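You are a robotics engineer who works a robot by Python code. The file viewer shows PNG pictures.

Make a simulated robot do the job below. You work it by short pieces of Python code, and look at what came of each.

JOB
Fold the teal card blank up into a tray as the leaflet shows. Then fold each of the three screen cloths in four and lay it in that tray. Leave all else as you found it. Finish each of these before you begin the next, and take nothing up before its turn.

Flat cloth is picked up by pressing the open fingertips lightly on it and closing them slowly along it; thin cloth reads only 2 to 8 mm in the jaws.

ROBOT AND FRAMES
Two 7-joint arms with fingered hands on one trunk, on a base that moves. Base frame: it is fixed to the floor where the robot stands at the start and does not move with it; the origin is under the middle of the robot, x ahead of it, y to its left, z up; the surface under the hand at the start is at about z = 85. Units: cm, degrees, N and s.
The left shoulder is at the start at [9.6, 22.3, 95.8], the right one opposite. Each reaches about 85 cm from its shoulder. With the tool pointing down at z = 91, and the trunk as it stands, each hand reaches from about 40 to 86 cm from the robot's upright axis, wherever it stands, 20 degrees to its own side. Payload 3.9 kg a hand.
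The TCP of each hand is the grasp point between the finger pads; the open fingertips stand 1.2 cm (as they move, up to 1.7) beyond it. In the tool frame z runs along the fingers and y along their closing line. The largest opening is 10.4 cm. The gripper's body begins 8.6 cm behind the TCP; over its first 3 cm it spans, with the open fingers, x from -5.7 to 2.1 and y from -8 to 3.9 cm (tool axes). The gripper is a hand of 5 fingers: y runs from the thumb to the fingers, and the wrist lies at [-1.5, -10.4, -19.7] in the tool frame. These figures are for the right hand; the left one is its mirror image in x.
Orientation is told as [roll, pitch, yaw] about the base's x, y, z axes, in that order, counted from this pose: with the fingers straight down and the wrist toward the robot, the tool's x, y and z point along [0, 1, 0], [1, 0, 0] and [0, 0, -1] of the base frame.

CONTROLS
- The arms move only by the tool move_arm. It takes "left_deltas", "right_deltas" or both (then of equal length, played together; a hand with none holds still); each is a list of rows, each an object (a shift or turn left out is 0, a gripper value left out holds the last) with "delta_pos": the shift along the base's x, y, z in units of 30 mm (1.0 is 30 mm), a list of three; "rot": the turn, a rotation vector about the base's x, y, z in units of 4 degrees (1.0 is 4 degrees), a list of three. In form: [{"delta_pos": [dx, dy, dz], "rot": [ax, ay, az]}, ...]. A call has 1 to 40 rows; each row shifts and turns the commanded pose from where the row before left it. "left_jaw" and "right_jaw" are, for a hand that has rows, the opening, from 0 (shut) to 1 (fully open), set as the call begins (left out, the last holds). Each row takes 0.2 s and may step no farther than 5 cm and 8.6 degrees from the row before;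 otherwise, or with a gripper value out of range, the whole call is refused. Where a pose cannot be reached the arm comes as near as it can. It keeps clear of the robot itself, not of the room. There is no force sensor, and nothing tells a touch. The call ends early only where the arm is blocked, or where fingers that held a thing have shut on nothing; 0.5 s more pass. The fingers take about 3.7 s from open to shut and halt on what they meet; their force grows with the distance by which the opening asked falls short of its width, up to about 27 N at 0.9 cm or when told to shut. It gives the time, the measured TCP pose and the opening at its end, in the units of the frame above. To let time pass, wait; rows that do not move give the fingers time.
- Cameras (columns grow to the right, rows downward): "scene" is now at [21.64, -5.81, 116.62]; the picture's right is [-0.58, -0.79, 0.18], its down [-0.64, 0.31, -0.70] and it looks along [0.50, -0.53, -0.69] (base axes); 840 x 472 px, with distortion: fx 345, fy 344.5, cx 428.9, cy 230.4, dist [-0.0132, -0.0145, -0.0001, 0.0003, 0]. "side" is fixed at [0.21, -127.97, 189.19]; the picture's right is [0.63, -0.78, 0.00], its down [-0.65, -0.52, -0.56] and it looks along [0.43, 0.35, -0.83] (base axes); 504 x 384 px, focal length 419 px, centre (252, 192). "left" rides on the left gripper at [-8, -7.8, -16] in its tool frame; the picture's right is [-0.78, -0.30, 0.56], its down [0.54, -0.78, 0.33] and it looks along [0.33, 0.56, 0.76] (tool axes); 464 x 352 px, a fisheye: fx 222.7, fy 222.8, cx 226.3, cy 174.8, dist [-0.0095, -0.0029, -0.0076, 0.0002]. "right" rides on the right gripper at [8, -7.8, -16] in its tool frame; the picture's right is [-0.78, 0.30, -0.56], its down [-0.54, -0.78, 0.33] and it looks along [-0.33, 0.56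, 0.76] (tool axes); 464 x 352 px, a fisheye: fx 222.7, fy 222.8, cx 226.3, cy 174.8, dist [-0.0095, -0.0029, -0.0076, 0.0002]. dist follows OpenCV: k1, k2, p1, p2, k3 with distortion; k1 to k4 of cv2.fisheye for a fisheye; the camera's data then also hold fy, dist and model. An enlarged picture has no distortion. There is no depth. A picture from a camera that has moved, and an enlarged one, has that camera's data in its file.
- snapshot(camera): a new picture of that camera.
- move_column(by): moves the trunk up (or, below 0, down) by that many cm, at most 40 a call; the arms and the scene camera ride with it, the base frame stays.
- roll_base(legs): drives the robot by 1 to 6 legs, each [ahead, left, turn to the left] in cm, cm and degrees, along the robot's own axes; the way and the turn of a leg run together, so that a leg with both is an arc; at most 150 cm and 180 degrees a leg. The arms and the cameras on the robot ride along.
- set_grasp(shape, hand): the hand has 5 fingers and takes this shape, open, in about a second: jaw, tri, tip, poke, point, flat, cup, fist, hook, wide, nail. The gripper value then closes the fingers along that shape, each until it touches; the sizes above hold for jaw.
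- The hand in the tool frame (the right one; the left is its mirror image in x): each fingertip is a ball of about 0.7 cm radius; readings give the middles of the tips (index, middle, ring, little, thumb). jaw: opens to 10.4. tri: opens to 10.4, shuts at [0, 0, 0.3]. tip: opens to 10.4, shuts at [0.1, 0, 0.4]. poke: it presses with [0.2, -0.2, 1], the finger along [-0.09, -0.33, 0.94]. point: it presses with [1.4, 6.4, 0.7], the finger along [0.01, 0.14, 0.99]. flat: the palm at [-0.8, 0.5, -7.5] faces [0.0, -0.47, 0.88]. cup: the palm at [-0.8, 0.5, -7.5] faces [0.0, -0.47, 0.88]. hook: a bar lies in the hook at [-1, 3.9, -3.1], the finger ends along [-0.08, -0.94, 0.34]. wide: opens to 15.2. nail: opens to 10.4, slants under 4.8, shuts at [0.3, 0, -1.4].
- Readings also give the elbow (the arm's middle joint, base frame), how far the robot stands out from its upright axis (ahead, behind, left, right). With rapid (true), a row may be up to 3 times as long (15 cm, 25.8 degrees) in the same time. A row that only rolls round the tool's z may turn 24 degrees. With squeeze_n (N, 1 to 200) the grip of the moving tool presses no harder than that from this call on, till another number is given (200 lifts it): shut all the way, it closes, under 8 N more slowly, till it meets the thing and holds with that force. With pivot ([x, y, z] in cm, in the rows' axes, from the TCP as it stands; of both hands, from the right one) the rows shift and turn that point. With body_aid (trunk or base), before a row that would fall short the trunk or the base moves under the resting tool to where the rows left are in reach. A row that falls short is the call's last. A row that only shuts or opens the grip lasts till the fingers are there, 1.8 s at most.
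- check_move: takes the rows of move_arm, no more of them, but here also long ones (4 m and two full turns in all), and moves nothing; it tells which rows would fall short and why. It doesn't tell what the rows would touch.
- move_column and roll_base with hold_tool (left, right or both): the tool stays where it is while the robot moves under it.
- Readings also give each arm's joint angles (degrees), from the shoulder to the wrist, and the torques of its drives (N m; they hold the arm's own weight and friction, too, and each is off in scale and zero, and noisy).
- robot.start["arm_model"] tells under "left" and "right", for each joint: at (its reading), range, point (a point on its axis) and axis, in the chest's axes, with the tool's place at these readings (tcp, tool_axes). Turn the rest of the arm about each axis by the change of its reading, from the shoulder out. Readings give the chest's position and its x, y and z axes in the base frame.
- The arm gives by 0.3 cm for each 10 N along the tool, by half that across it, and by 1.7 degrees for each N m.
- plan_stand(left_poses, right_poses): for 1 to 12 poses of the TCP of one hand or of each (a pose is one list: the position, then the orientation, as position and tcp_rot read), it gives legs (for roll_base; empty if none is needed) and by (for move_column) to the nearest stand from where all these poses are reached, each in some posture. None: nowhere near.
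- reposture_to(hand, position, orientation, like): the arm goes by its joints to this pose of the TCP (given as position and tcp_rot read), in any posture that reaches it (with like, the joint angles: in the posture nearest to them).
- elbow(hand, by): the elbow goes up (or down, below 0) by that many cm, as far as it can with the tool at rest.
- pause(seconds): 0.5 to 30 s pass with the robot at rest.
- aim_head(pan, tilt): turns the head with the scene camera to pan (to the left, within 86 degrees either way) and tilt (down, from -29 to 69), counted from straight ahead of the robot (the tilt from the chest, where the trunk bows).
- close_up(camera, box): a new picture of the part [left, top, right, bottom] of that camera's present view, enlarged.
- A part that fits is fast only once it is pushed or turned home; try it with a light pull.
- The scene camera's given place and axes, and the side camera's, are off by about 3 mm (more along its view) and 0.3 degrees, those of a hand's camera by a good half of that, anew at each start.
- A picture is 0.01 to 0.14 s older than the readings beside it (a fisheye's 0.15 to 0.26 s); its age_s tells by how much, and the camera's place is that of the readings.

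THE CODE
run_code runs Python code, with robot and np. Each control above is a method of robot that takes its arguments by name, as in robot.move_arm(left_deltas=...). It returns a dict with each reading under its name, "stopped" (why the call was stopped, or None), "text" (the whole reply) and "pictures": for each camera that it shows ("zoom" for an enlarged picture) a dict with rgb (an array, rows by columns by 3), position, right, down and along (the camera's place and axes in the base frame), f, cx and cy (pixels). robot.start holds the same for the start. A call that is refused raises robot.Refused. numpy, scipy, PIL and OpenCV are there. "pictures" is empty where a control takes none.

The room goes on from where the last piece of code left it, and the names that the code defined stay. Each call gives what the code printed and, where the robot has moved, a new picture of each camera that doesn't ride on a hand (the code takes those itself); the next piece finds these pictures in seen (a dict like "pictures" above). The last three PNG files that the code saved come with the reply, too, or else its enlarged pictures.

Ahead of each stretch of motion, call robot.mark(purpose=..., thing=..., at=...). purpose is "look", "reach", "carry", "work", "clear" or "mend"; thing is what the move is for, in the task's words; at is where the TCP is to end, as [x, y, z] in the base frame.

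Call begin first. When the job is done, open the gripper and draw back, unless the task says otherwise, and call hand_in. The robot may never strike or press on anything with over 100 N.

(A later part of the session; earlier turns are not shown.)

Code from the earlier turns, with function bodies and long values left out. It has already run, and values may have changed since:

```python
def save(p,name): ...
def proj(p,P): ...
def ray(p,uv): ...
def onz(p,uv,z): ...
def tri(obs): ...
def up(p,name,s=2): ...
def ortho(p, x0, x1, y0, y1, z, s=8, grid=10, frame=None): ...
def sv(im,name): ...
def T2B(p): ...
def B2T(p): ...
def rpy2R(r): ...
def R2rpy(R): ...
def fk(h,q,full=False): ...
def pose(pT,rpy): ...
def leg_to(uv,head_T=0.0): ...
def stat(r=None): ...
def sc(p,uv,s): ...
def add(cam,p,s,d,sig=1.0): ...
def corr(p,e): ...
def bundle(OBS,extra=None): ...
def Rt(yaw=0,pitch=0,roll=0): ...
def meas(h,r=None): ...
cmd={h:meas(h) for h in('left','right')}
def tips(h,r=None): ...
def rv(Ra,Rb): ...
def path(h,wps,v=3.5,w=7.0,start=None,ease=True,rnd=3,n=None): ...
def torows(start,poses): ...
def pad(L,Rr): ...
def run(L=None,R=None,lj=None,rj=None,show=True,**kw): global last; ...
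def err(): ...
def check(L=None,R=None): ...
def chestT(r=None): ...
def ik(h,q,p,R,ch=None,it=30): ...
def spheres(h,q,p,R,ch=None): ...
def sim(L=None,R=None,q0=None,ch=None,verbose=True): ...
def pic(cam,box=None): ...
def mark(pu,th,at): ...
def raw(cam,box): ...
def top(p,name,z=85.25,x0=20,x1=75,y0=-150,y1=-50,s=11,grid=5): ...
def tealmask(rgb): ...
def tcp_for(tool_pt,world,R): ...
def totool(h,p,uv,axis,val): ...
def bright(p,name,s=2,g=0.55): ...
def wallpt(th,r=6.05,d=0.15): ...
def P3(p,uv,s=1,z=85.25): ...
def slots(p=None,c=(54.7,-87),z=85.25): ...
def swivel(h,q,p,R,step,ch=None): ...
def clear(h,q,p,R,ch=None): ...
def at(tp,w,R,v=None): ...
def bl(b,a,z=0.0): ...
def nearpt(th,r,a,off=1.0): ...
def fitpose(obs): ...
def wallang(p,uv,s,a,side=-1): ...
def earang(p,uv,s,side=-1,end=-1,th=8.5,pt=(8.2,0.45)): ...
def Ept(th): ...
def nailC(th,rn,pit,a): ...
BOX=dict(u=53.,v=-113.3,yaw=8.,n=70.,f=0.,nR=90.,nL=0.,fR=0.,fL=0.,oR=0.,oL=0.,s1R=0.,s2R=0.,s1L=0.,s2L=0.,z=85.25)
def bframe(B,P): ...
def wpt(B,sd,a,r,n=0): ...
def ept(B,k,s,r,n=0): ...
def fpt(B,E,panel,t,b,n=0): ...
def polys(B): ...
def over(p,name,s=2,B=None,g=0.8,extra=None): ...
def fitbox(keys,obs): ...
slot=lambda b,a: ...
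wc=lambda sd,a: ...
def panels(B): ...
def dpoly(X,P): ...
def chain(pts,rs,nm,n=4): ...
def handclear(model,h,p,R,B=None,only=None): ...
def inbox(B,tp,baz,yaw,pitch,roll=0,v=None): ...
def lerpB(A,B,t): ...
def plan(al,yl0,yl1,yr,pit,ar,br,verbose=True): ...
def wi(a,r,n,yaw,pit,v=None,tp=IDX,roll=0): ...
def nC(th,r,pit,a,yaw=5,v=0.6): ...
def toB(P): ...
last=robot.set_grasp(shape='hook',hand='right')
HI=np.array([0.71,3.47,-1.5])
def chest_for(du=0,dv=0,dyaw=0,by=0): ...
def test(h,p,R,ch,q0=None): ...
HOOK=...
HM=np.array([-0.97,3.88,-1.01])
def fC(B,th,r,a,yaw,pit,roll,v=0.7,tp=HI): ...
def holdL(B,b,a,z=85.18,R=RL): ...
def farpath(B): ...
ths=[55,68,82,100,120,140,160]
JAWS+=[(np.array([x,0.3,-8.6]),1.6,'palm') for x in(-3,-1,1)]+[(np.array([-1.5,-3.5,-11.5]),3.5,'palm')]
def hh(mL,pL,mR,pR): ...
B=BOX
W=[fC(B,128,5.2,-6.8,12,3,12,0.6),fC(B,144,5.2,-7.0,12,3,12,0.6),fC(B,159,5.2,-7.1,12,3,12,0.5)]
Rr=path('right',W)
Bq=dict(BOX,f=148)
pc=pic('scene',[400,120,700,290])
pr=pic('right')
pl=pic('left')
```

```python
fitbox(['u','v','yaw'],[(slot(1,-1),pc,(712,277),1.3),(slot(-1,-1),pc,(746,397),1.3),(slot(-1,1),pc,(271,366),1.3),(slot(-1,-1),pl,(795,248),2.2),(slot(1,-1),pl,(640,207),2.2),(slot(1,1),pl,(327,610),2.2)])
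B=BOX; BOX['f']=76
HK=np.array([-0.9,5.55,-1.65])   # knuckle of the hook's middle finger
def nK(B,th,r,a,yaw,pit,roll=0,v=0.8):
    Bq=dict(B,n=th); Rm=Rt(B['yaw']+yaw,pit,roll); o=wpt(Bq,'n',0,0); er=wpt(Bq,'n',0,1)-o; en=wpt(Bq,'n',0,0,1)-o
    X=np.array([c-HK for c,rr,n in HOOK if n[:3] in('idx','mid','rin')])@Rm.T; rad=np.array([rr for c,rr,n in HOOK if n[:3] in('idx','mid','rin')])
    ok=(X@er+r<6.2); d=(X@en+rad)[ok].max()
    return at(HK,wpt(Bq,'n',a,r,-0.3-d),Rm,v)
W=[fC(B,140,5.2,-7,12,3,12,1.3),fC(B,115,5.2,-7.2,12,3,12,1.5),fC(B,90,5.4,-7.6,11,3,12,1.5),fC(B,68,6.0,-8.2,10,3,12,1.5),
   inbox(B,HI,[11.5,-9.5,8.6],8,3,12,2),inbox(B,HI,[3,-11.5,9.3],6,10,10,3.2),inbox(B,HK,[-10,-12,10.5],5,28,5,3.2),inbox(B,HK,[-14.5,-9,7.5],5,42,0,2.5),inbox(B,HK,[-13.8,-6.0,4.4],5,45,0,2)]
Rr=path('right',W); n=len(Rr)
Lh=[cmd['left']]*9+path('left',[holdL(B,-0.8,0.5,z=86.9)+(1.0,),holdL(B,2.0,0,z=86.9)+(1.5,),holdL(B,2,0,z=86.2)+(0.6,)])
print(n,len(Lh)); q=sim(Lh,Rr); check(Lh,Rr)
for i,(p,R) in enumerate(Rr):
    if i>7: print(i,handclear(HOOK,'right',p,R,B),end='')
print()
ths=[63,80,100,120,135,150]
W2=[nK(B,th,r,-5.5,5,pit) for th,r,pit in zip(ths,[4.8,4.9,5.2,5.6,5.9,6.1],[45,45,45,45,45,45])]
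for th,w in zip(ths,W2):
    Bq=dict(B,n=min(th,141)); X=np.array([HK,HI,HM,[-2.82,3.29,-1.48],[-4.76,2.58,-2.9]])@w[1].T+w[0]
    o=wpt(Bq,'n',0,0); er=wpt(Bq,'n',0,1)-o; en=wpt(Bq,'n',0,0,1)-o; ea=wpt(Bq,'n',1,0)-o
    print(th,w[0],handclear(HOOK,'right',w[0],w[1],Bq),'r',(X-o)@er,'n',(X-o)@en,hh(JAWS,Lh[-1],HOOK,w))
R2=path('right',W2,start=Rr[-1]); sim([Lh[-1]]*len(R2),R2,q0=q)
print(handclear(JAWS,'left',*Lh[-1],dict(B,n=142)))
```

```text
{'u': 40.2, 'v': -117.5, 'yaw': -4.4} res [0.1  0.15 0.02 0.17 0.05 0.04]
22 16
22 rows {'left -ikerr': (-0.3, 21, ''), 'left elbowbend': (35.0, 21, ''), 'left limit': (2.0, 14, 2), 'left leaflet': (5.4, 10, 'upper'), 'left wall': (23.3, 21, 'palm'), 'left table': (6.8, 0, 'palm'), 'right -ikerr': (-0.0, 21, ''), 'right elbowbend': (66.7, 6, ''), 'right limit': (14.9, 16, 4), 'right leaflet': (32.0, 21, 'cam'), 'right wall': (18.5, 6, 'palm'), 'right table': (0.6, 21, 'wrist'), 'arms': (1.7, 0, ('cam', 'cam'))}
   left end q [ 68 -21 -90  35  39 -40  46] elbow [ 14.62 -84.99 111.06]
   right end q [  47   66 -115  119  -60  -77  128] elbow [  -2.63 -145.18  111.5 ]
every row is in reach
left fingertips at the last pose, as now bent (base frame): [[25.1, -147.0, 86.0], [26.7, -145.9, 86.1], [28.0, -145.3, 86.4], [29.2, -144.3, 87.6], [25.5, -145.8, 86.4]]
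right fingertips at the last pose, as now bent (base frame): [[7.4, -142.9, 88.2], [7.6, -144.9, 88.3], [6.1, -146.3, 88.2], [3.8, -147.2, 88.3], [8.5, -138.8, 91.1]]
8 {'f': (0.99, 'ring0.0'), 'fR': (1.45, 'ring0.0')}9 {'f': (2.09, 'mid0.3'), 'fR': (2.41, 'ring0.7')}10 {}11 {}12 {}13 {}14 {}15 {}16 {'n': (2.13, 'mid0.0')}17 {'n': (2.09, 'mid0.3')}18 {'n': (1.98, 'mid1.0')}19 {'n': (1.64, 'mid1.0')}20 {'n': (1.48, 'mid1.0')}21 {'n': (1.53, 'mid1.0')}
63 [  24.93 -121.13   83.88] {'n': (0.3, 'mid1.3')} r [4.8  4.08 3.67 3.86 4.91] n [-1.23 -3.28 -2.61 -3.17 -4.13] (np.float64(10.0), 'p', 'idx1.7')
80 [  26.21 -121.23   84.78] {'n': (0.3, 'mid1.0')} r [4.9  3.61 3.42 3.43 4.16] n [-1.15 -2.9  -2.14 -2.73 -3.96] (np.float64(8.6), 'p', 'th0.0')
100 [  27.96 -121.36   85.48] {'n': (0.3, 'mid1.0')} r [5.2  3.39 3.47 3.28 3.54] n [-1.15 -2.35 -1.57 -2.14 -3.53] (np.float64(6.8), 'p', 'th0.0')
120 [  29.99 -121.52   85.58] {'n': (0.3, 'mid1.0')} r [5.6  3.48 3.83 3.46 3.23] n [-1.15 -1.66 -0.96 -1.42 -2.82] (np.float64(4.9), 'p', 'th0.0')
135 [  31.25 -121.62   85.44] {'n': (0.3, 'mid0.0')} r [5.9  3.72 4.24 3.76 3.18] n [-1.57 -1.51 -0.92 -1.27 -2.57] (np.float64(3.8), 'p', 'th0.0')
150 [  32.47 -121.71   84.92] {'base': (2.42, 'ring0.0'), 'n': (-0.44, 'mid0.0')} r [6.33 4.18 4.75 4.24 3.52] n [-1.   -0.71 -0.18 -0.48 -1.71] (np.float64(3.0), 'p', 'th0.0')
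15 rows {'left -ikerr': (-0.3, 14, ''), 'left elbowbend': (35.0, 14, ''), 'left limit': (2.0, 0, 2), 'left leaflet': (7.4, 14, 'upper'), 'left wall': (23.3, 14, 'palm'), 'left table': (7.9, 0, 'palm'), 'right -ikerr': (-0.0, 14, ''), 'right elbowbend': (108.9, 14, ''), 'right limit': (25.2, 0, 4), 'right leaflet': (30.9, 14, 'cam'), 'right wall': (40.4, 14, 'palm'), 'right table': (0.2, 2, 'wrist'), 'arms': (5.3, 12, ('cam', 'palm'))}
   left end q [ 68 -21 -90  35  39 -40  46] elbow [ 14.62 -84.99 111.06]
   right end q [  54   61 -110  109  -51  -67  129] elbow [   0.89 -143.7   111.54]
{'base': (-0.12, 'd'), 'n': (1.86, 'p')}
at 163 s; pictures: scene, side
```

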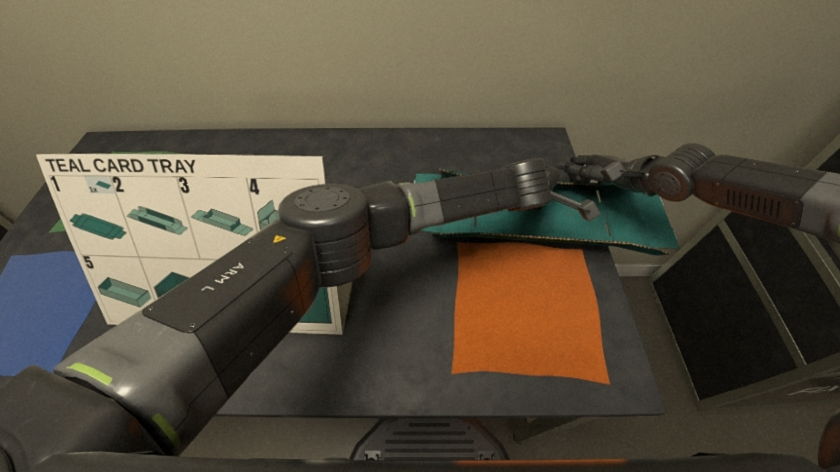

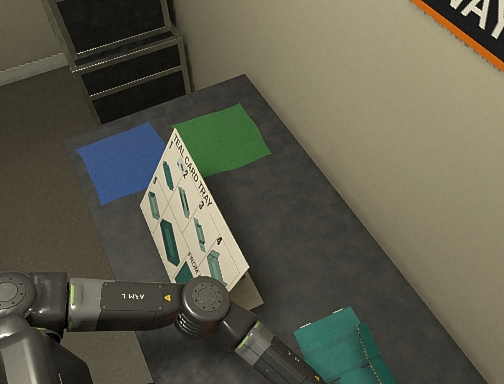

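```python
W=[fC(B,140,5.2,-7,12,3,12,1.3),fC(B,115,5.2,-7.2,12,3,12,1.5),fC(B,90,5.4,-7.6,11,3,12,1.5),fC(B,68,6.0,-8.2,10,3,12,1.5),
   inbox(B,HI,[11.5,-9.5,8.6],8,3,12,2),inbox(B,HI,[3,-11.5,9.3],6,8,10,3.2),inbox(B,HK,[-10,-11.5,10.3],5,21,5,3.2),inbox(B,HK,[-14.2,-9,7.3],5,29,2,2.5),inbox(B,HK,[-13.6,-6.5,4.4],5,30,2,2)]
Rr=path('right',W); n=len(Rr)
Lh=[cmd['left']]*9+path('left',[holdL(B,-0.6,0.7,z=87.0)+(1.0,),holdL(B,1.3,0.9,z=87.0)+(1.2,),holdL(B,1.3,0.9,z=85.1)+(0.5,)])
print(n,len(Lh)); q=sim(Lh,Rr)
for i,(p,R) in enumerate(Rr):
    if i>7: print(i,handclear(HOOK,'right',p,R,B),end='')
print()
ths=[63,80,100,120,135,153]
W2=[nK(B,th,r,-6,5,30,2) for th,r in zip(ths,[4.7,4.9,5.2,5.4,5.5,5.5])]
for th,w in zip(ths,W2):
    Bq=dict(B,n=min(th,141)); X=np.array([HK,HI,HM,[-2.82,3.29,-1.48],[-4.76,2.58,-2.9]])@w[1].T+w[0]
    o=wpt(Bq,'n',0,0); er=wpt(Bq,'n',0,1)-o; en=wpt(Bq,'n',0,0,1)-o; ea=wpt(Bq,'n',1,0)-o
    print(th,w[0],handclear(HOOK,'right',w[0],w[1],Bq),'r',(X-o)@er,'n',(X-o)@en,hh(JAWS,Lh[-1],HOOK,w))
R2=path('right',W2,start=Rr[-1]); sim([Lh[-1]]*len(R2),R2,q0=q)
print(handclear(JAWS,'left',*Lh[-1],dict(B,n=142)))
```

```text
22 19
22 rows {'left -ikerr': (-0.0, 21, ''), 'left elbowbend': (39.8, 18, ''), 'left limit': (4.8, 21, 2), 'left leaflet': (5.3, 11, 'fore'), 'left wall': (23.9, 14, 'palm'), 'left table': (6.8, 0, 'palm'), 'right -ikerr': (-0.0, 21, ''), 'right elbowbend': (66.8, 6, ''), 'right limit': (11.2, 17, 4), 'right leaflet': (33.6, 21, 'cam'), 'right wall': (18.4, 7, 'palm'), 'right table': (5.1, 21, 'palm'), 'arms': (1.7, 0, ('cam', 'cam'))}
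   left end q [ 67 -18 -91  40  37 -41  49] elbow [ 14.96 -83.54 110.27]
   right end q [  61   74 -121  128  -42  -63  121] elbow [  -3.94 -146.94  116.14]
8 {'f': (0.97, 'ring0.0'), 'fR': (1.48, 'ring0.0')}9 {'f': (1.91, 'mid0.3'), 'fR': (2.25, 'ring0.3')}10 {}11 {}12 {}13 {}14 {}15 {}16 {'n': (2.26, 'mid0.0')}17 {'n': (2.1, 'mid0.3')}18 {'n': (1.77, 'mid1.0')}19 {'n': (1.45, 'mid1.0')}20 {'n': (1.28, 'mid1.0')}21 {'n': (1.23, 'mid1.3')}
63 [  23.49 -121.57   84.6 ] {'n': (0.06, 'mid1.7')} r [4.7  4.56 3.97 4.27 5.5 ] n [-1.46 -3.65 -3.09 -3.55 -4.17] (np.float64(9.1), 'p', 'th0.0')
80 [  24.89 -121.68   85.69] {'n': (0.3, 'mid1.3')} r [4.9  4.12 3.72 3.87 4.87] n [-1.2  -3.25 -2.54 -3.07 -4.02] (np.float64(7.6), 'p', 'th0.0')
100 [  26.68 -121.82   86.39] {'n': (0.3, 'mid1.0')} r [5.2  3.77 3.64 3.6  4.21] n [-1.15 -2.82 -2.01 -2.56 -3.79] (np.float64(5.8), 'p', 'th0.0')
120 [  28.61 -121.96   86.33] {'n': (0.3, 'mid1.0')} r [5.4  3.48 3.64 3.41 3.56] n [-1.15 -2.22 -1.42 -1.92 -3.3 ] (np.float64(4.1), 'p', 'th0.0')
135 [  29.98 -122.07   85.78] {'n': (0.3, 'mid1.0')} r [5.5  3.37 3.73 3.38 3.17] n [-1.15 -1.69 -0.96 -1.38 -2.75] (np.float64(3.1), 'p', 'th0.0')
153 [  31.05 -122.15   85.04] {'base': (1.96, 'mid0.0'), 'n': (-0.53, 'mid0.0')} r [5.72 3.55 3.98 3.59 3.24] n [-0.47 -0.79 -0.09 -0.48 -1.82] (np.float64(2.6), 'p', 'th0.0')
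15 rows {'left -ikerr': (-0.0, 14, ''), 'left elbowbend': (39.8, 0, ''), 'left limit': (4.8, 14, 2), 'left leaflet': (6.2, 0, 'upper'), 'left wall': (23.9, 0, 'palm'), 'left table': (6.8, 0, 'palm'), 'right -ikerr': (-0.0, 14, ''), 'right elbowbend': (115.9, 14, ''), 'right limit': (16.0, 0, 4), 'right leaflet': (32.0, 13, 'cam'), 'right wall': (39.7, 14, 'palm'), 'right table': (4.6, 2, 'palm'), 'arms': (3.1, 10, ('cam', 'palm'))}
   left end q [ 67 -18 -91  40  37 -41  49] elbow [ 14.96 -83.54 110.27]
   right end q [  67   66 -116  116  -31  -55  121] elbow [   0.41 -145.21  115.63]
{'base': (-0.63, 'd'), 'n': (0.66, 'p')}
at 163 s; pictures: none, as the robot has not moved
```

```python
mark('reach','teal card blank',Rr[-1][0])
run(Lh,Rr)
pc=pic('scene',[400,120,700,290]); over(pc,'a.png',1.3); pr=pic('right'); over(pr,'b.png',2.2); pl=pic('left'); over(pl,'c.png',2.2)
print(toB(tips('right')));print(toB(tips('left')))
```

```text
t 168.7 chest [-17.04 -94.03 122.29]
  left [  41.78 -116.22   86.31] err [-0.16 -0.09  1.21] [ 0.14 -0.54 -0.28] w 0.0 elb [ 15.54 -82.72 110.4 ] q [ 68 -16 -90  44  35 -43  50] tq [ 9.43 -0.4   0.96  1.72]
  right [  22.15 -121.98   85.61] err [ 0.01 -0.02  0.14] [ 0.09 -0.1  -0.06] w 4.0 elb [  -3.72 -147.    116.  ] q [  61   74 -121  129  -41  -64  121] tq [6.3  4.87 3.53 3.11]
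[[-15.62  -4.97   3.41]
 [-15.05  -6.68   3.07]
 [-15.46  -8.56   3.18]
 [-16.93 -10.52   3.87]
 [-16.07  -0.93   6.63]]
[[0.89 1.07 0.95]
 [2.4  2.22 0.81]
 [2.99 3.67 1.13]
 [3.72 5.02 2.4 ]
 [1.62 1.69 1.1 ]]
at 169 s; pictures: scene, side, a.png, b.png, c.png
```

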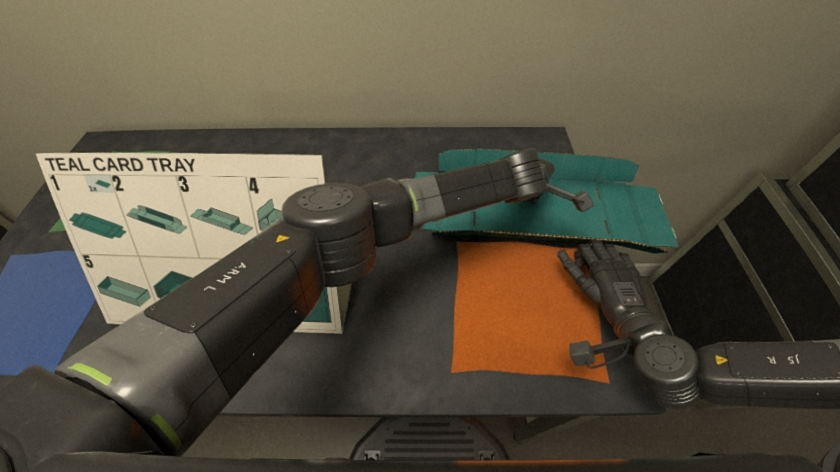

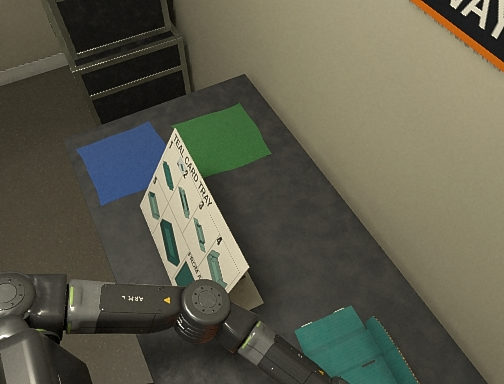

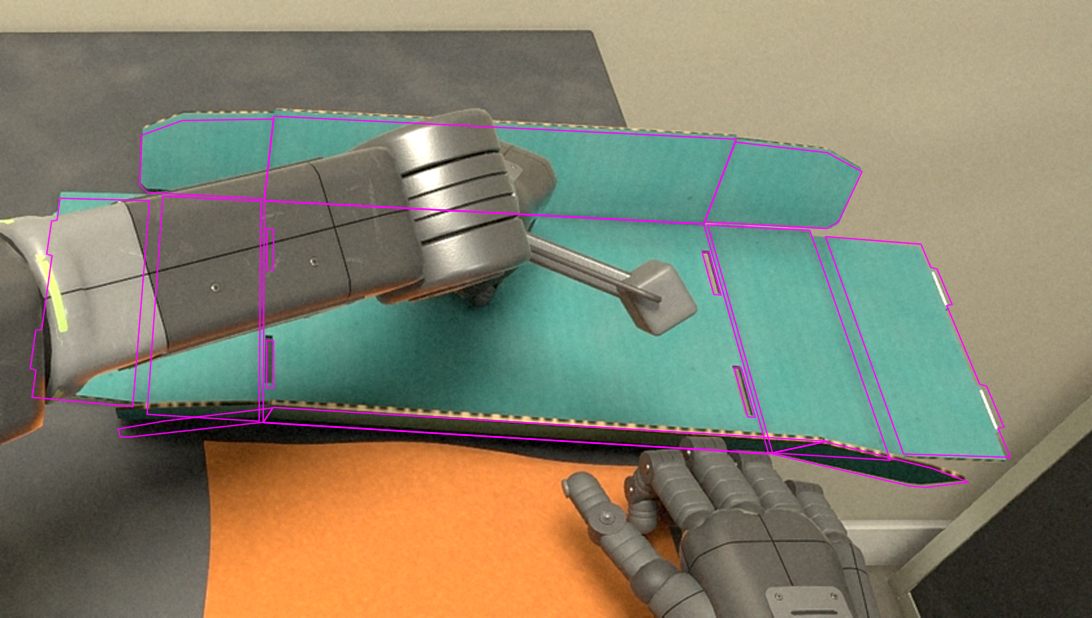

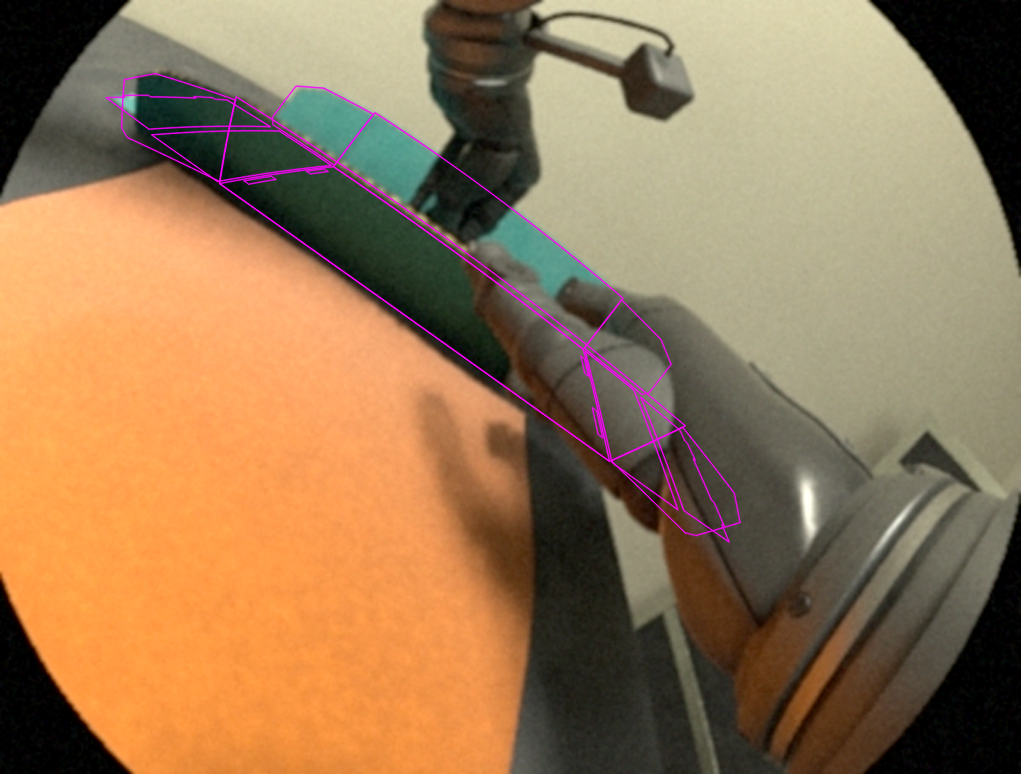

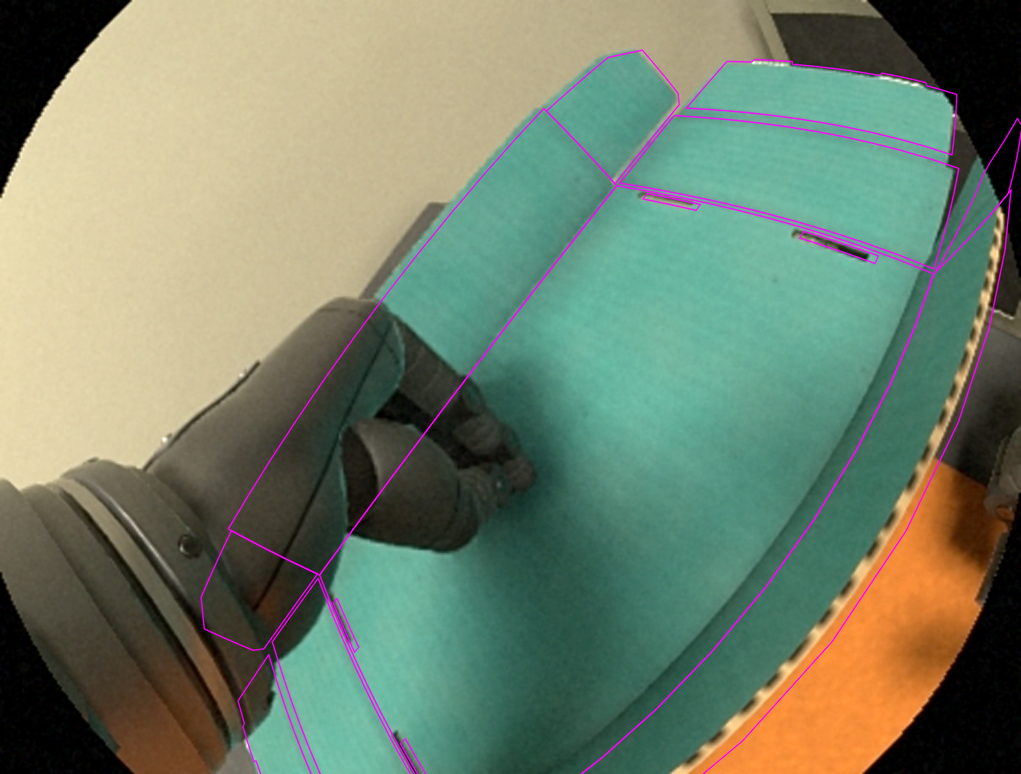

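```python
BOX['u']+=0.1; BOX['n']=65; B=BOX
ths=[66,82,100,120,136,154]
W2=[nK(B,th,r,-5.5,5,30,2,v) for th,r,v in zip(ths,[4.7,4.9,5.2,5.5,5.9,6.0],[0.9,0.9,0.9,0.8,0.7,0.5])]
R2=path('right',W2); sim(None,R2)
mark('work','teal card blank',R2[-1][0])
run(None,R2)
Bq=dict(BOX,n=141)
pc=pic('scene',[400,120,700,290]); over(pc,'a.png',1.3,B=Bq); pl=pic('left'); over(pl,'c.png',2.2,B=Bq)
print(toB(tips('right')))
```

```text
16 rows {'right -ikerr': (-0.0, 15, ''), 'right elbowbend': (115.4, 15, ''), 'right limit': (15.8, 0, 4), 'right leaflet': (31.5, 13, 'cam'), 'right wall': (39.1, 15, 'palm'), 'right table': (4.7, 2, 'palm'), 'arms': (2.6, 10, ('cam', 'palm'))}
   right end q [  68   65 -116  115  -29  -55  120] elbow [   0.96 -144.96  115.5 ]
t 172.5 chest [-17.11 -94.06 122.27]
  left [  41.69 -116.37   86.27] err [-0.25 -0.24  1.17] [ 0.   -0.58 -0.39] w 0.0 elb [ 15.58 -82.81 110.4 ] q [ 68 -17 -90  44  36 -43  50] tq [10.65  0.61  0.42  1.1 ]
  right [  31.54 -121.67   85.61] err [-0.16  0.03  0.4 ] [ 0.09 -0.6  -0.16] w 3.96 elb [   1.11 -145.06  115.4 ] q [  68   65 -116  117  -30  -56  120] tq [9.74 2.8  5.15 0.17]
[[-6.41 -3.95  3.42]
 [-5.87 -5.69  2.98]
 [-6.25 -7.54  3.2 ]
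 [-7.73 -9.5   3.87]
 [-6.88  0.09  6.64]]
at 172 s; pictures: scene, side, a.png, c.png
```

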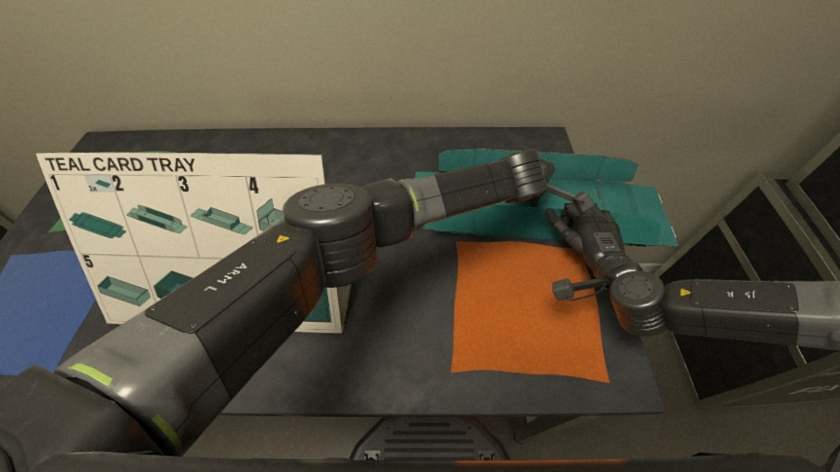

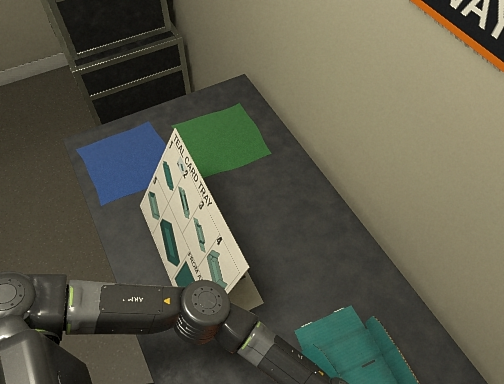

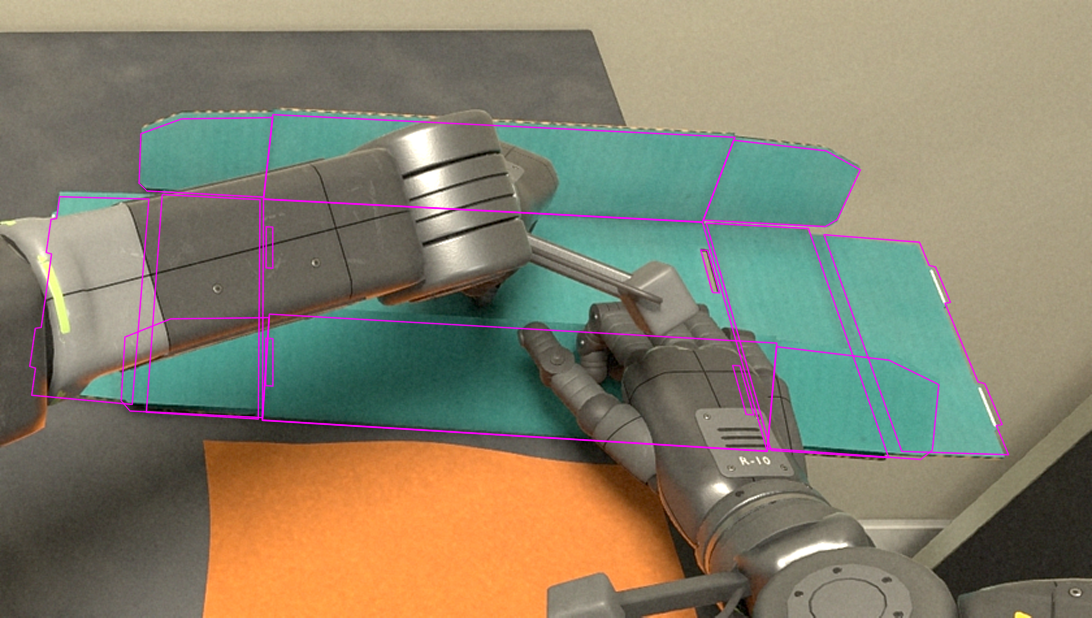

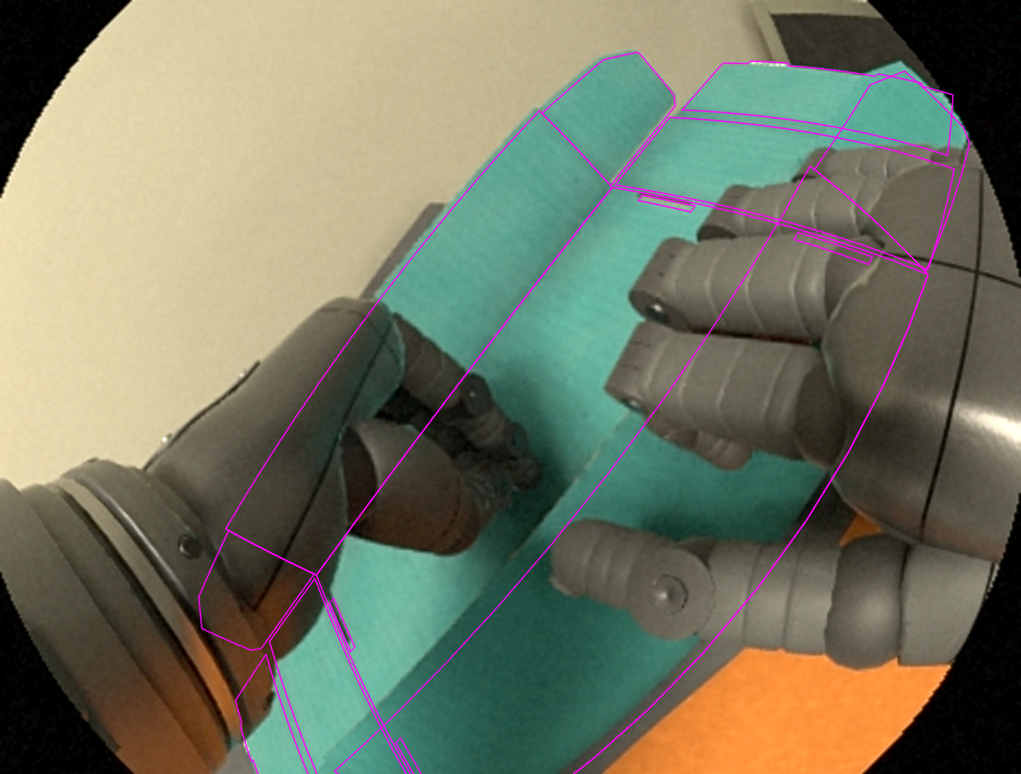

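```python
pz=pic('scene',[425,195,505,240]); bright(pz,'a.png',1.3,0.7)
pS=pic('side',[290,295,420,384]); over(pS,'b.png',2,B=dict(BOX,n=148))
pr=pic('right'); over(pr,'c.png',2.2,B=dict(BOX,n=148))
for p in (pz,pS,pr,pl): print(B2T(p['position']))
```

```text
[ -7.61 -94.14 142.81]
[  11.73 -110.18  189.82]
[  16.64 -114.09   95.53]
[  28.57 -118.02  100.89]
at 172 s; pictures: a.png, b.png, c.png
```

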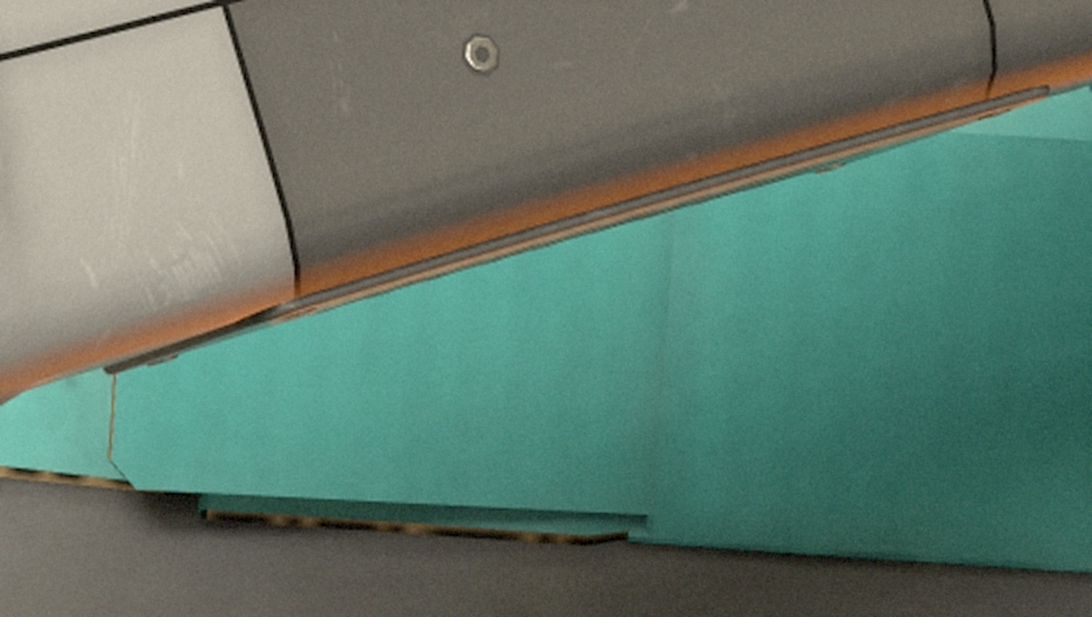

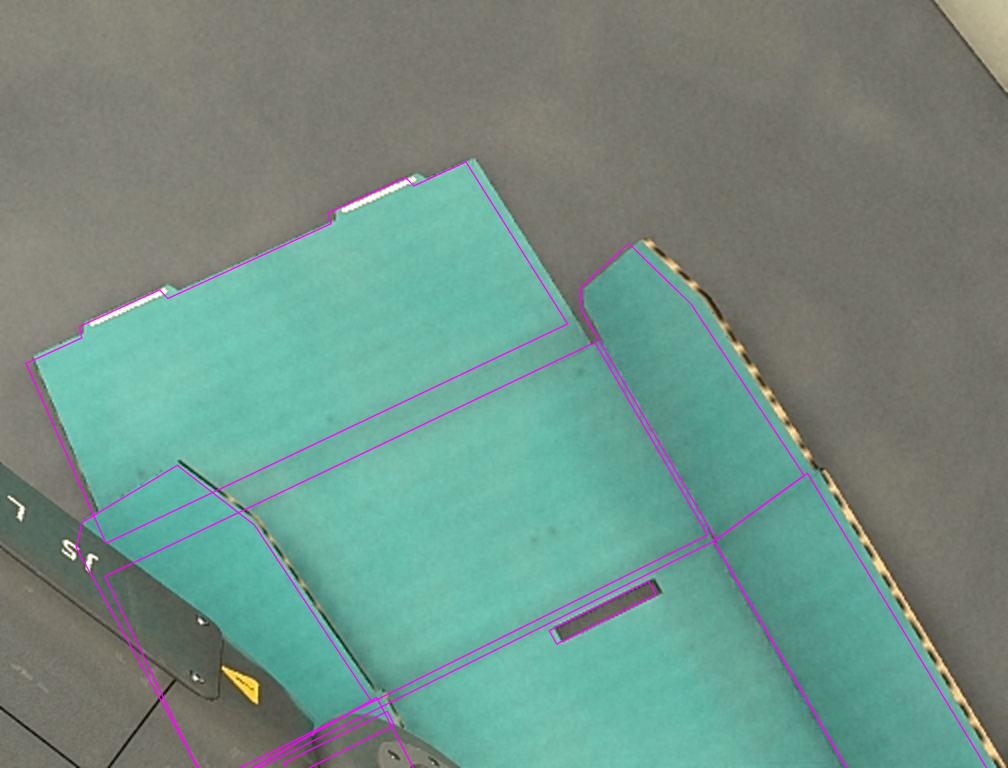

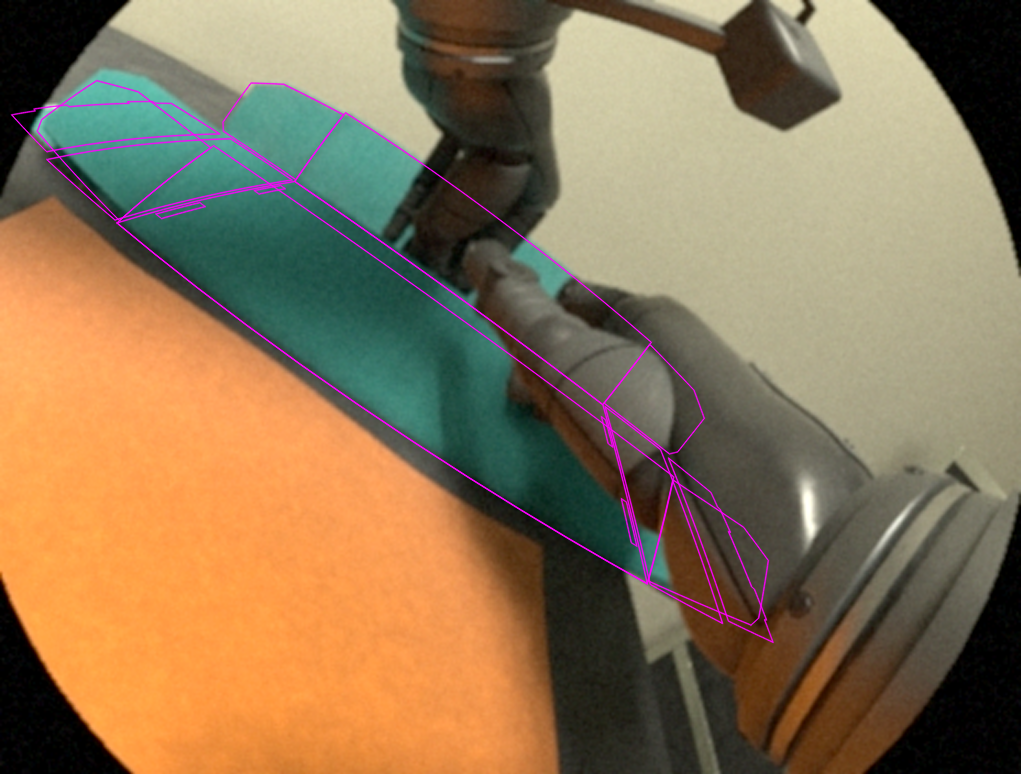

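```python
BOX.update(n=80,f=74,nR=-12,nL=-6,fR=2,fL=0); B=BOX
ID=np.array([0.8,4.3,-1.8])
def earpose(B,k,phi,s,r,yaw,pit,roll,v=1.2,gap=0.0,model=None,ref=ID,h='right'):
    model=model or HOOK
    Bq=dict(B,**{k:phi}); Rm=Rt(B['yaw']+yaw,pit,roll); P=dict(panels(Bq))[k]
    m=np.array([1 if h=='right' else -1,1,1]); C=np.array([c*m for c,rr,n in model])@Rm.T; rad=np.array([rr for c,rr,n in model])
    for d in np.arange(6,0,-0.02):
        p=tcp_for(ref*m,ept(Bq,k,s,r,-d),Rm)
        if (dpoly(C+p,P)-rad).min()<0.3+gap: break
    return (p,Rm,v)
def rep(k,phis,Ws,B,model=None):
    model=model or HOOK
    for ph,w in zip(phis,Ws):
        Bq=dict(B,**{k:ph}); print(ph,w[0],handclear(model,'right',w[0],w[1],Bq),hh(JAWS,meas('left'),model,w))
ph=[-14,15,45,75,105,125,140]
Wn=[earpose(B,'nR',p,s,r,y,pi,ro) for p,s,r,y,pi,ro in zip(ph,[5.3,5.5,5.8,6,6.2,6.3,6.3],[4.0,4.0,3.9,3.8,3.8,3.8,3.8],[8,12,15,18,18,18,18],[22,18,12,8,5,4,4],[10,15,19,21,21,21,21])]
rep('nR',ph,Wn,B)
B2=dict(B,nR=75)
ph=[0,25,50,75,105,125,140]
Wf=[earpose(B2,'fR',p,s,r,y,pi,ro) for p,s,r,y,pi,ro in zip(ph,[4.8,5.2,5.6,5.8,6,6,6],[4.0,4.0,3.9,3.8,3.8,3.8,3.8],[15,18,20,25,30,32,32],[8,8,8,8,10,12,12],[18,20,21,21,21,21,21])]
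rep('fR',ph,Wf,B2)
```

```text
-14 [  21.66 -135.39   85.01] {'nR': (0.29, 'ring1.3')} (np.float64(18.2), 'p', 'th0.0')
15 [  24.76 -137.39   85.82] {'nR': (0.29, 'mid1.7'), 'oR': (2.4, 'mid0.0'), 'iR': (2.46, 'ring0.3')} (np.float64(18.4), 'p', 'th0.0')
45 [  28.25 -137.3    86.75] {'nR': (0.29, 'idx1.3'), 'oR': (2.32, 'mid0.0'), 'iR': (2.03, 'ring0.0')} (np.float64(16.6), 'palm', 'th0.0')
75 [  30.95 -135.22   87.38] {'nR': (0.29, 'idx1.0'), 'oR': (2.34, 'ring0.0')} (np.float64(13.3), 'palm', 'th0.0')
105 [  31.97 -131.75   87.75] {'nR': (0.28, 'idx1.0')} (np.float64(9.5), 'palm', 'th0.0')
125 [  31.67 -129.64   87.75] {'nR': (0.29, 'idx0.0'), 'oR': (2.48, 'ring0.0')} (np.float64(7.7), 'palm', 'th0.0')
140 [  31.06 -128.29   87.62] {'base': (2.35, 'ring0.0'), 'nR': (0.29, 'idx0.0'), 'oR': (2.45, 'ring0.0')} (np.float64(6.9), 'palm', 'th0.0')
0 [  46.35 -138.08   86.14] {'f': (1.33, 'th0.0'), 'fR': (0.29, 'idx0.0')} (np.float64(15.0), 'p', 'th0.0')
25 [  43.97 -138.52   86.82] {'fR': (0.29, 'idx0.0'), 'oR': (2.14, 'mid0.0'), 'iR': (2.04, 'ring0.0')} (np.float64(14.9), 'p', 'th0.0')
50 [  41.53 -137.58   87.44] {'fR': (0.29, 'idx0.0'), 'iR': (2.4, 'ring0.0')} (np.float64(13.8), 'p', 'th0.0')
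75 [  40.13 -136.06   87.81] {'fR': (0.29, 'idx1.0')} (np.float64(12.2), 'p', 'th0.0')
105 [  39.66 -133.57   87.93] {'fR': (0.3, 'idx1.0')} (np.float64(9.9), 'p', 'th0.0')
125 [  40.2  -131.72   87.73] {'f': (2.18, 'ring2.0'), 'fR': (0.29, 'mid1.0')} (np.float64(8.1), 'p', 'th0.0')
140 [  40.59 -130.59   87.64] {'f': (1.71, 'ring2.0'), 'fR': (0.3, 'mid1.0')} (np.float64(7.0), 'p', 'th0.0')
at 172 s; pictures: none, as the robot has not moved
```

```python
W=[nK(B,125,5.4,-6,5,30,2,1.3),nK(B,95,5.1,-8,5,30,2,1.8),nK(B,68,4.9,-11.5,6,28,4,2.2)]
w0=earpose(B,'nR',-16,5.0,4.0,8,23,9,2.2,gap=0.8)
W+=[w0]+[w[:2]+(1.4,) for w in Wn[1:-1]]+[Wn[-1][:2]+(0.9,)]
Rr=path('right',W); sim(None,Rr); check(None,Rr)
for i,(p,R) in enumerate(Rr[:12]): print(i,handclear(HOOK,'right',p,R,B))
```

```text
27 rows {'right -ikerr': (-20.7, 14, ''), 'right elbowbend': (87.6, 19, ''), 'right limit': (2.0, 12, 7), 'right leaflet': (31.6, 0, 'cam'), 'right wall': (33.6, 23, 'palm'), 'right table': (5.0, 0, 'palm'), 'arms': (3.0, 1, ('cam', 'palm'))}
   right end q [-60 145 -12  95 -92 -37 170] elbow [  10.91 -135.23  133.73]
every row is in reach
right fingertips at the last pose, as now bent (base frame): [[13.8, -152.9, 89.8], [13.8, -154.5, 88.7], [13.1, -156.2, 88.4], [11.7, -158.2, 89.1], [15.6, -150.2, 93.8]]
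0 {'base': (2.27, 'mid0.0'), 'n': (-0.61, 'th1.0')}
1 {'n': (-0.26, 'th0.8')}
2 {'n': (-0.34, 'lit0.0')}
3 {'n': (-0.67, 'lit0.7'), 'nR': (2.35, 'lit1.0')}
4 {'n': (-0.8, 'ring1.0'), 'nR': (1.43, 'lit1.0')}
5 {'n': (-0.14, 'mid1.3'), 'nR': (1.46, 'lit1.0')}
6 {'n': (0.86, 'mid1.7'), 'nR': (1.41, 'ring1.7')}
7 {'n': (1.55, 'mid1.7'), 'nR': (1.61, 'ring1.7')}
8 {'n': (2.2, 'mid1.7'), 'nR': (1.59, 'ring1.7')}
9 {'nR': (1.48, 'ring1.7')}
10 {'nR': (1.11, 'ring1.7')}
11 {'nR': (0.3, 'ring1.3')}
at 172 s; pictures: scene, side
```

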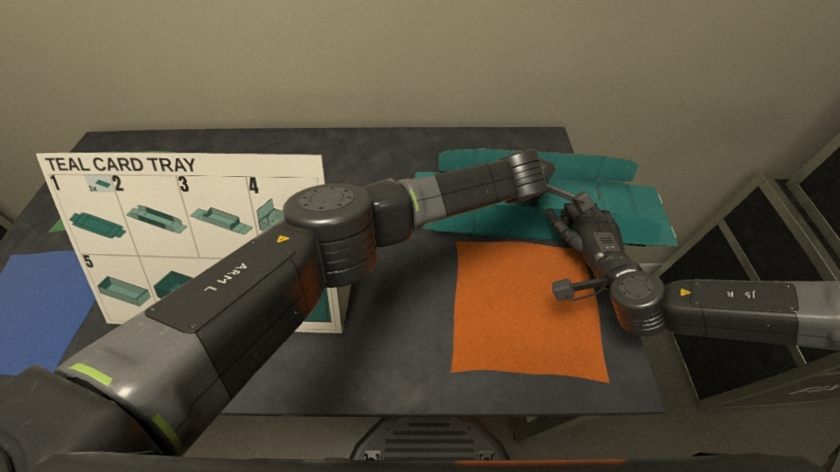

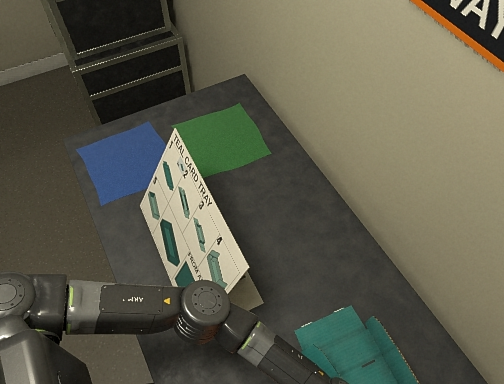

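```python
def qtrace(h,X,q0=None,step=2):
    q=np.array(q0 if q0 is not None else last[h+'_joint angles'],float)
    for i,(p,R) in enumerate(X):
        q,e,er=ik(h,q,p,R)
        if i%step==0 or i==len(X)-1: print(i,np.round(q).astype(int),round(e,1),np.round(spheres(h,q,p,R)[8][0]).astype(int))
    return q
ph=[-14,15,45,75,105,125,140]
Wn=[earpose(B,'nR',p,s,r,y,pi,ro) for p,s,r,y,pi,ro in zip(ph,[5.0,5.3,5.8,6,6.2,6.3,6.3],[3.6,3.7,4.0,4.1,4.1,4.1,4.1],[5,5,5,5,5,5,5],[8,2,-3,-5,-5,-5,-5],[3,8,13,16,17,17,17])]
rep('nR',ph,Wn,B)
W=[nK(B,125,5.4,-6,5,28,2,1.3),nK(B,95,5.1,-8,5,23,2,1.8),nK(B,68,4.9,-11.5,5,16,2,2.2),earpose(B,'nR',-16,4.8,3.7,5,10,2,2.2,gap=0.8)]+[w[:2]+(1.4,) for w in Wn[1:-1]]+[Wn[-1][:2]+(0.9,)]
Rr=path('right',W); q=qtrace('right',Rr); sim(None,Rr)
```

```text
-14 [  20.55 -135.     85.5 ] {'nR': (0.29, 'mid2.0')} (np.float64(17.3), 'p', 'th0.0')
15 [  23.48 -137.11   86.57] {'n': (1.56, 'th0.0'), 'nR': (0.29, 'idx2.0'), 'oR': (2.41, 'mid1.0'), 'iR': (2.47, 'mid1.0')} (np.float64(17.6), 'p', 'th0.0')
45 [  27.42 -136.96   87.93] {'nR': (0.29, 'idx1.7')} (np.float64(15.7), 'palm', 'th0.0')
75 [  30.34 -134.39   88.66] {'nR': (0.3, 'idx1.0')} (np.float64(12.4), 'palm', 'th0.0')
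105 [  31.43 -130.92   88.8 ] {'nR': (0.28, 'idx0.0')} (np.float64(8.8), 'palm', 'th0.0')
125 [  31.26 -128.98   88.75] {'nR': (0.3, 'idx0.0')} (np.float64(7.1), 'palm', 'th0.0')
140 [  30.67 -127.6    88.62] {'nR': (0.29, 'idx0.0')} (np.float64(6.1), 'palm', 'th0.0')
0 [  68   65 -116  116  -29  -55  119] 0.0 [   1 -145  116]
2 [  69   69 -117  121  -27  -55  117] 0.0 [  -1 -146  116]
4 [  71   75 -118  125  -23  -51  113] 0.0 [  -4 -147  118]
6 [  73   82 -120  127  -17  -44  107] 0.0 [  -7 -148  120]
8 [  75   89 -120  126  -10  -35  100] 0.0 [ -11 -149  121]
10 [  76   94 -118  122    1  -26   88] 0.0 [ -14 -149  121]
12 [  74   93 -111  115   31  -20   63] 0.0 [ -13 -149  122]
14 [  74   90 -105  108   64  -22   35] 0.0 [ -12 -149  121]
16 [  76   86 -103  102   82  -27   22] 0.0 [  -9 -149  121]
18 [  78   82 -102   98   89  -30   19] 0.0 [  -7 -148  120]
20 [  78   79 -102   97   89  -32   22] 0.0 [  -5 -148  120]
22 [  79   76 -102   98   84  -32   29] 0.0 [  -4 -147  120]
24 [  79   75 -102  102   77  -32   37] 0.0 [  -3 -147  120]
26 [  78   75 -102  103   74  -32   41] 0.0 [  -3 -147  120]
27 rows {'right -ikerr': (-0.0, 26, ''), 'right elbowbend': (96.6, 20, ''), 'right limit': (16.7, 6, 4), 'right leaflet': (31.6, 0, 'cam'), 'right wall': (34.1, 22, 'palm'), 'right table': (5.1, 0, 'palm'), 'arms': (2.8, 1, ('cam', 'palm'))}
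   right end q [  78   75 -102  103   74  -32   41] elbow [  -3.08 -147.25  119.72]
at 172 s; pictures: none, as the robot has not moved
```

```python
Wn=[earpose(B,'nR',p,s,r,y,pi,ro) for p,s,r,y,pi,ro in zip(ph,[5.2,5.6,6.0,6.1,6.2,6.3,6.3],[3.2,3.3,3.8,4.0,4.1,4.1,4.1],[5,5,5,5,5,5,5],[9,3,-2,-5,-5,-5,-5],[3,9,14,16,17,17,17])]
rep('nR',ph,Wn,B)
W=[nK(B,125,5.4,-6,5,28,2,1.3),nK(B,95,5.1,-8,5,23,2,1.8),nK(B,68,4.9,-11.5,5,16,2,2.2),earpose(B,'nR',-16,5.0,3.3,5,11,2,2.2,gap=0.8)]+[w[:2]+(1.4,) for w in Wn[1:-1]]+[Wn[-1][:2]+(0.9,)]
Rr=path('right',W)
mark('work','teal card blank',Rr[-1][0])
run(None,Rr)
Bq=dict(BOX,nR=138)
pc=pic('scene',[400,120,700,290]); over(pc,'a.png',1.3,B=Bq); pl=pic('left'); over(pl,'c.png',2.2,B=Bq); pr=pic('right'); over(pr,'b.png',2.2,B=Bq)
```

```text
-14 [  20.57 -135.19   85.03] {'nR': (0.29, 'mid2.0')} (np.float64(17.6), 'p', 'th0.0')
15 [  23.56 -137.39   86.09] {'n': (1.86, 'th0.0'), 'nR': (0.29, 'idx2.0'), 'oR': (2.13, 'mid1.0'), 'iR': (2.08, 'mid1.0')} (np.float64(18.0), 'p', 'th0.0')
45 [  27.61 -137.08   87.68] {'nR': (0.29, 'idx1.7'), 'oR': (2.49, 'mid0.0'), 'iR': (2.42, 'mid0.0')} (np.float64(15.9), 'palm', 'th0.0')
75 [  30.45 -134.42   88.58] {'nR': (0.3, 'idx1.0')} (np.float64(12.4), 'palm', 'th0.0')
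105 [  31.43 -130.92   88.8 ] {'nR': (0.28, 'idx0.0')} (np.float64(8.8), 'palm', 'th0.0')
125 [  31.26 -128.98   88.75] {'nR': (0.3, 'idx0.0')} (np.float64(7.1), 'palm', 'th0.0')
140 [  30.67 -127.6    88.62] {'nR': (0.29, 'idx0.0')} (np.float64(6.1), 'palm', 'th0.0')
t 179.4 chest [-16.92 -94.09 122.25]
  left [  41.98 -116.23   86.28] err [ 0.04 -0.1   1.18] [ 0.   -0.58 -0.29] w 0.37 elb [ 15.64 -82.68 110.4 ] q [ 68 -16 -90  44  36 -43  50] tq [ 8.22 -0.4   0.53  1.95]
  right [  30.78 -127.71   88.78] err [ 0.12 -0.11  0.16] [-0.2 -0.1  0. ] w 4.0 elb [  -3.11 -147.4   119.4 ] q [ 76  76 -98 104  73 -34  41] tq [10.23  2.89  6.23  0.88]
at 179 s; pictures: scene, side, a.png, c.png, b.png
```

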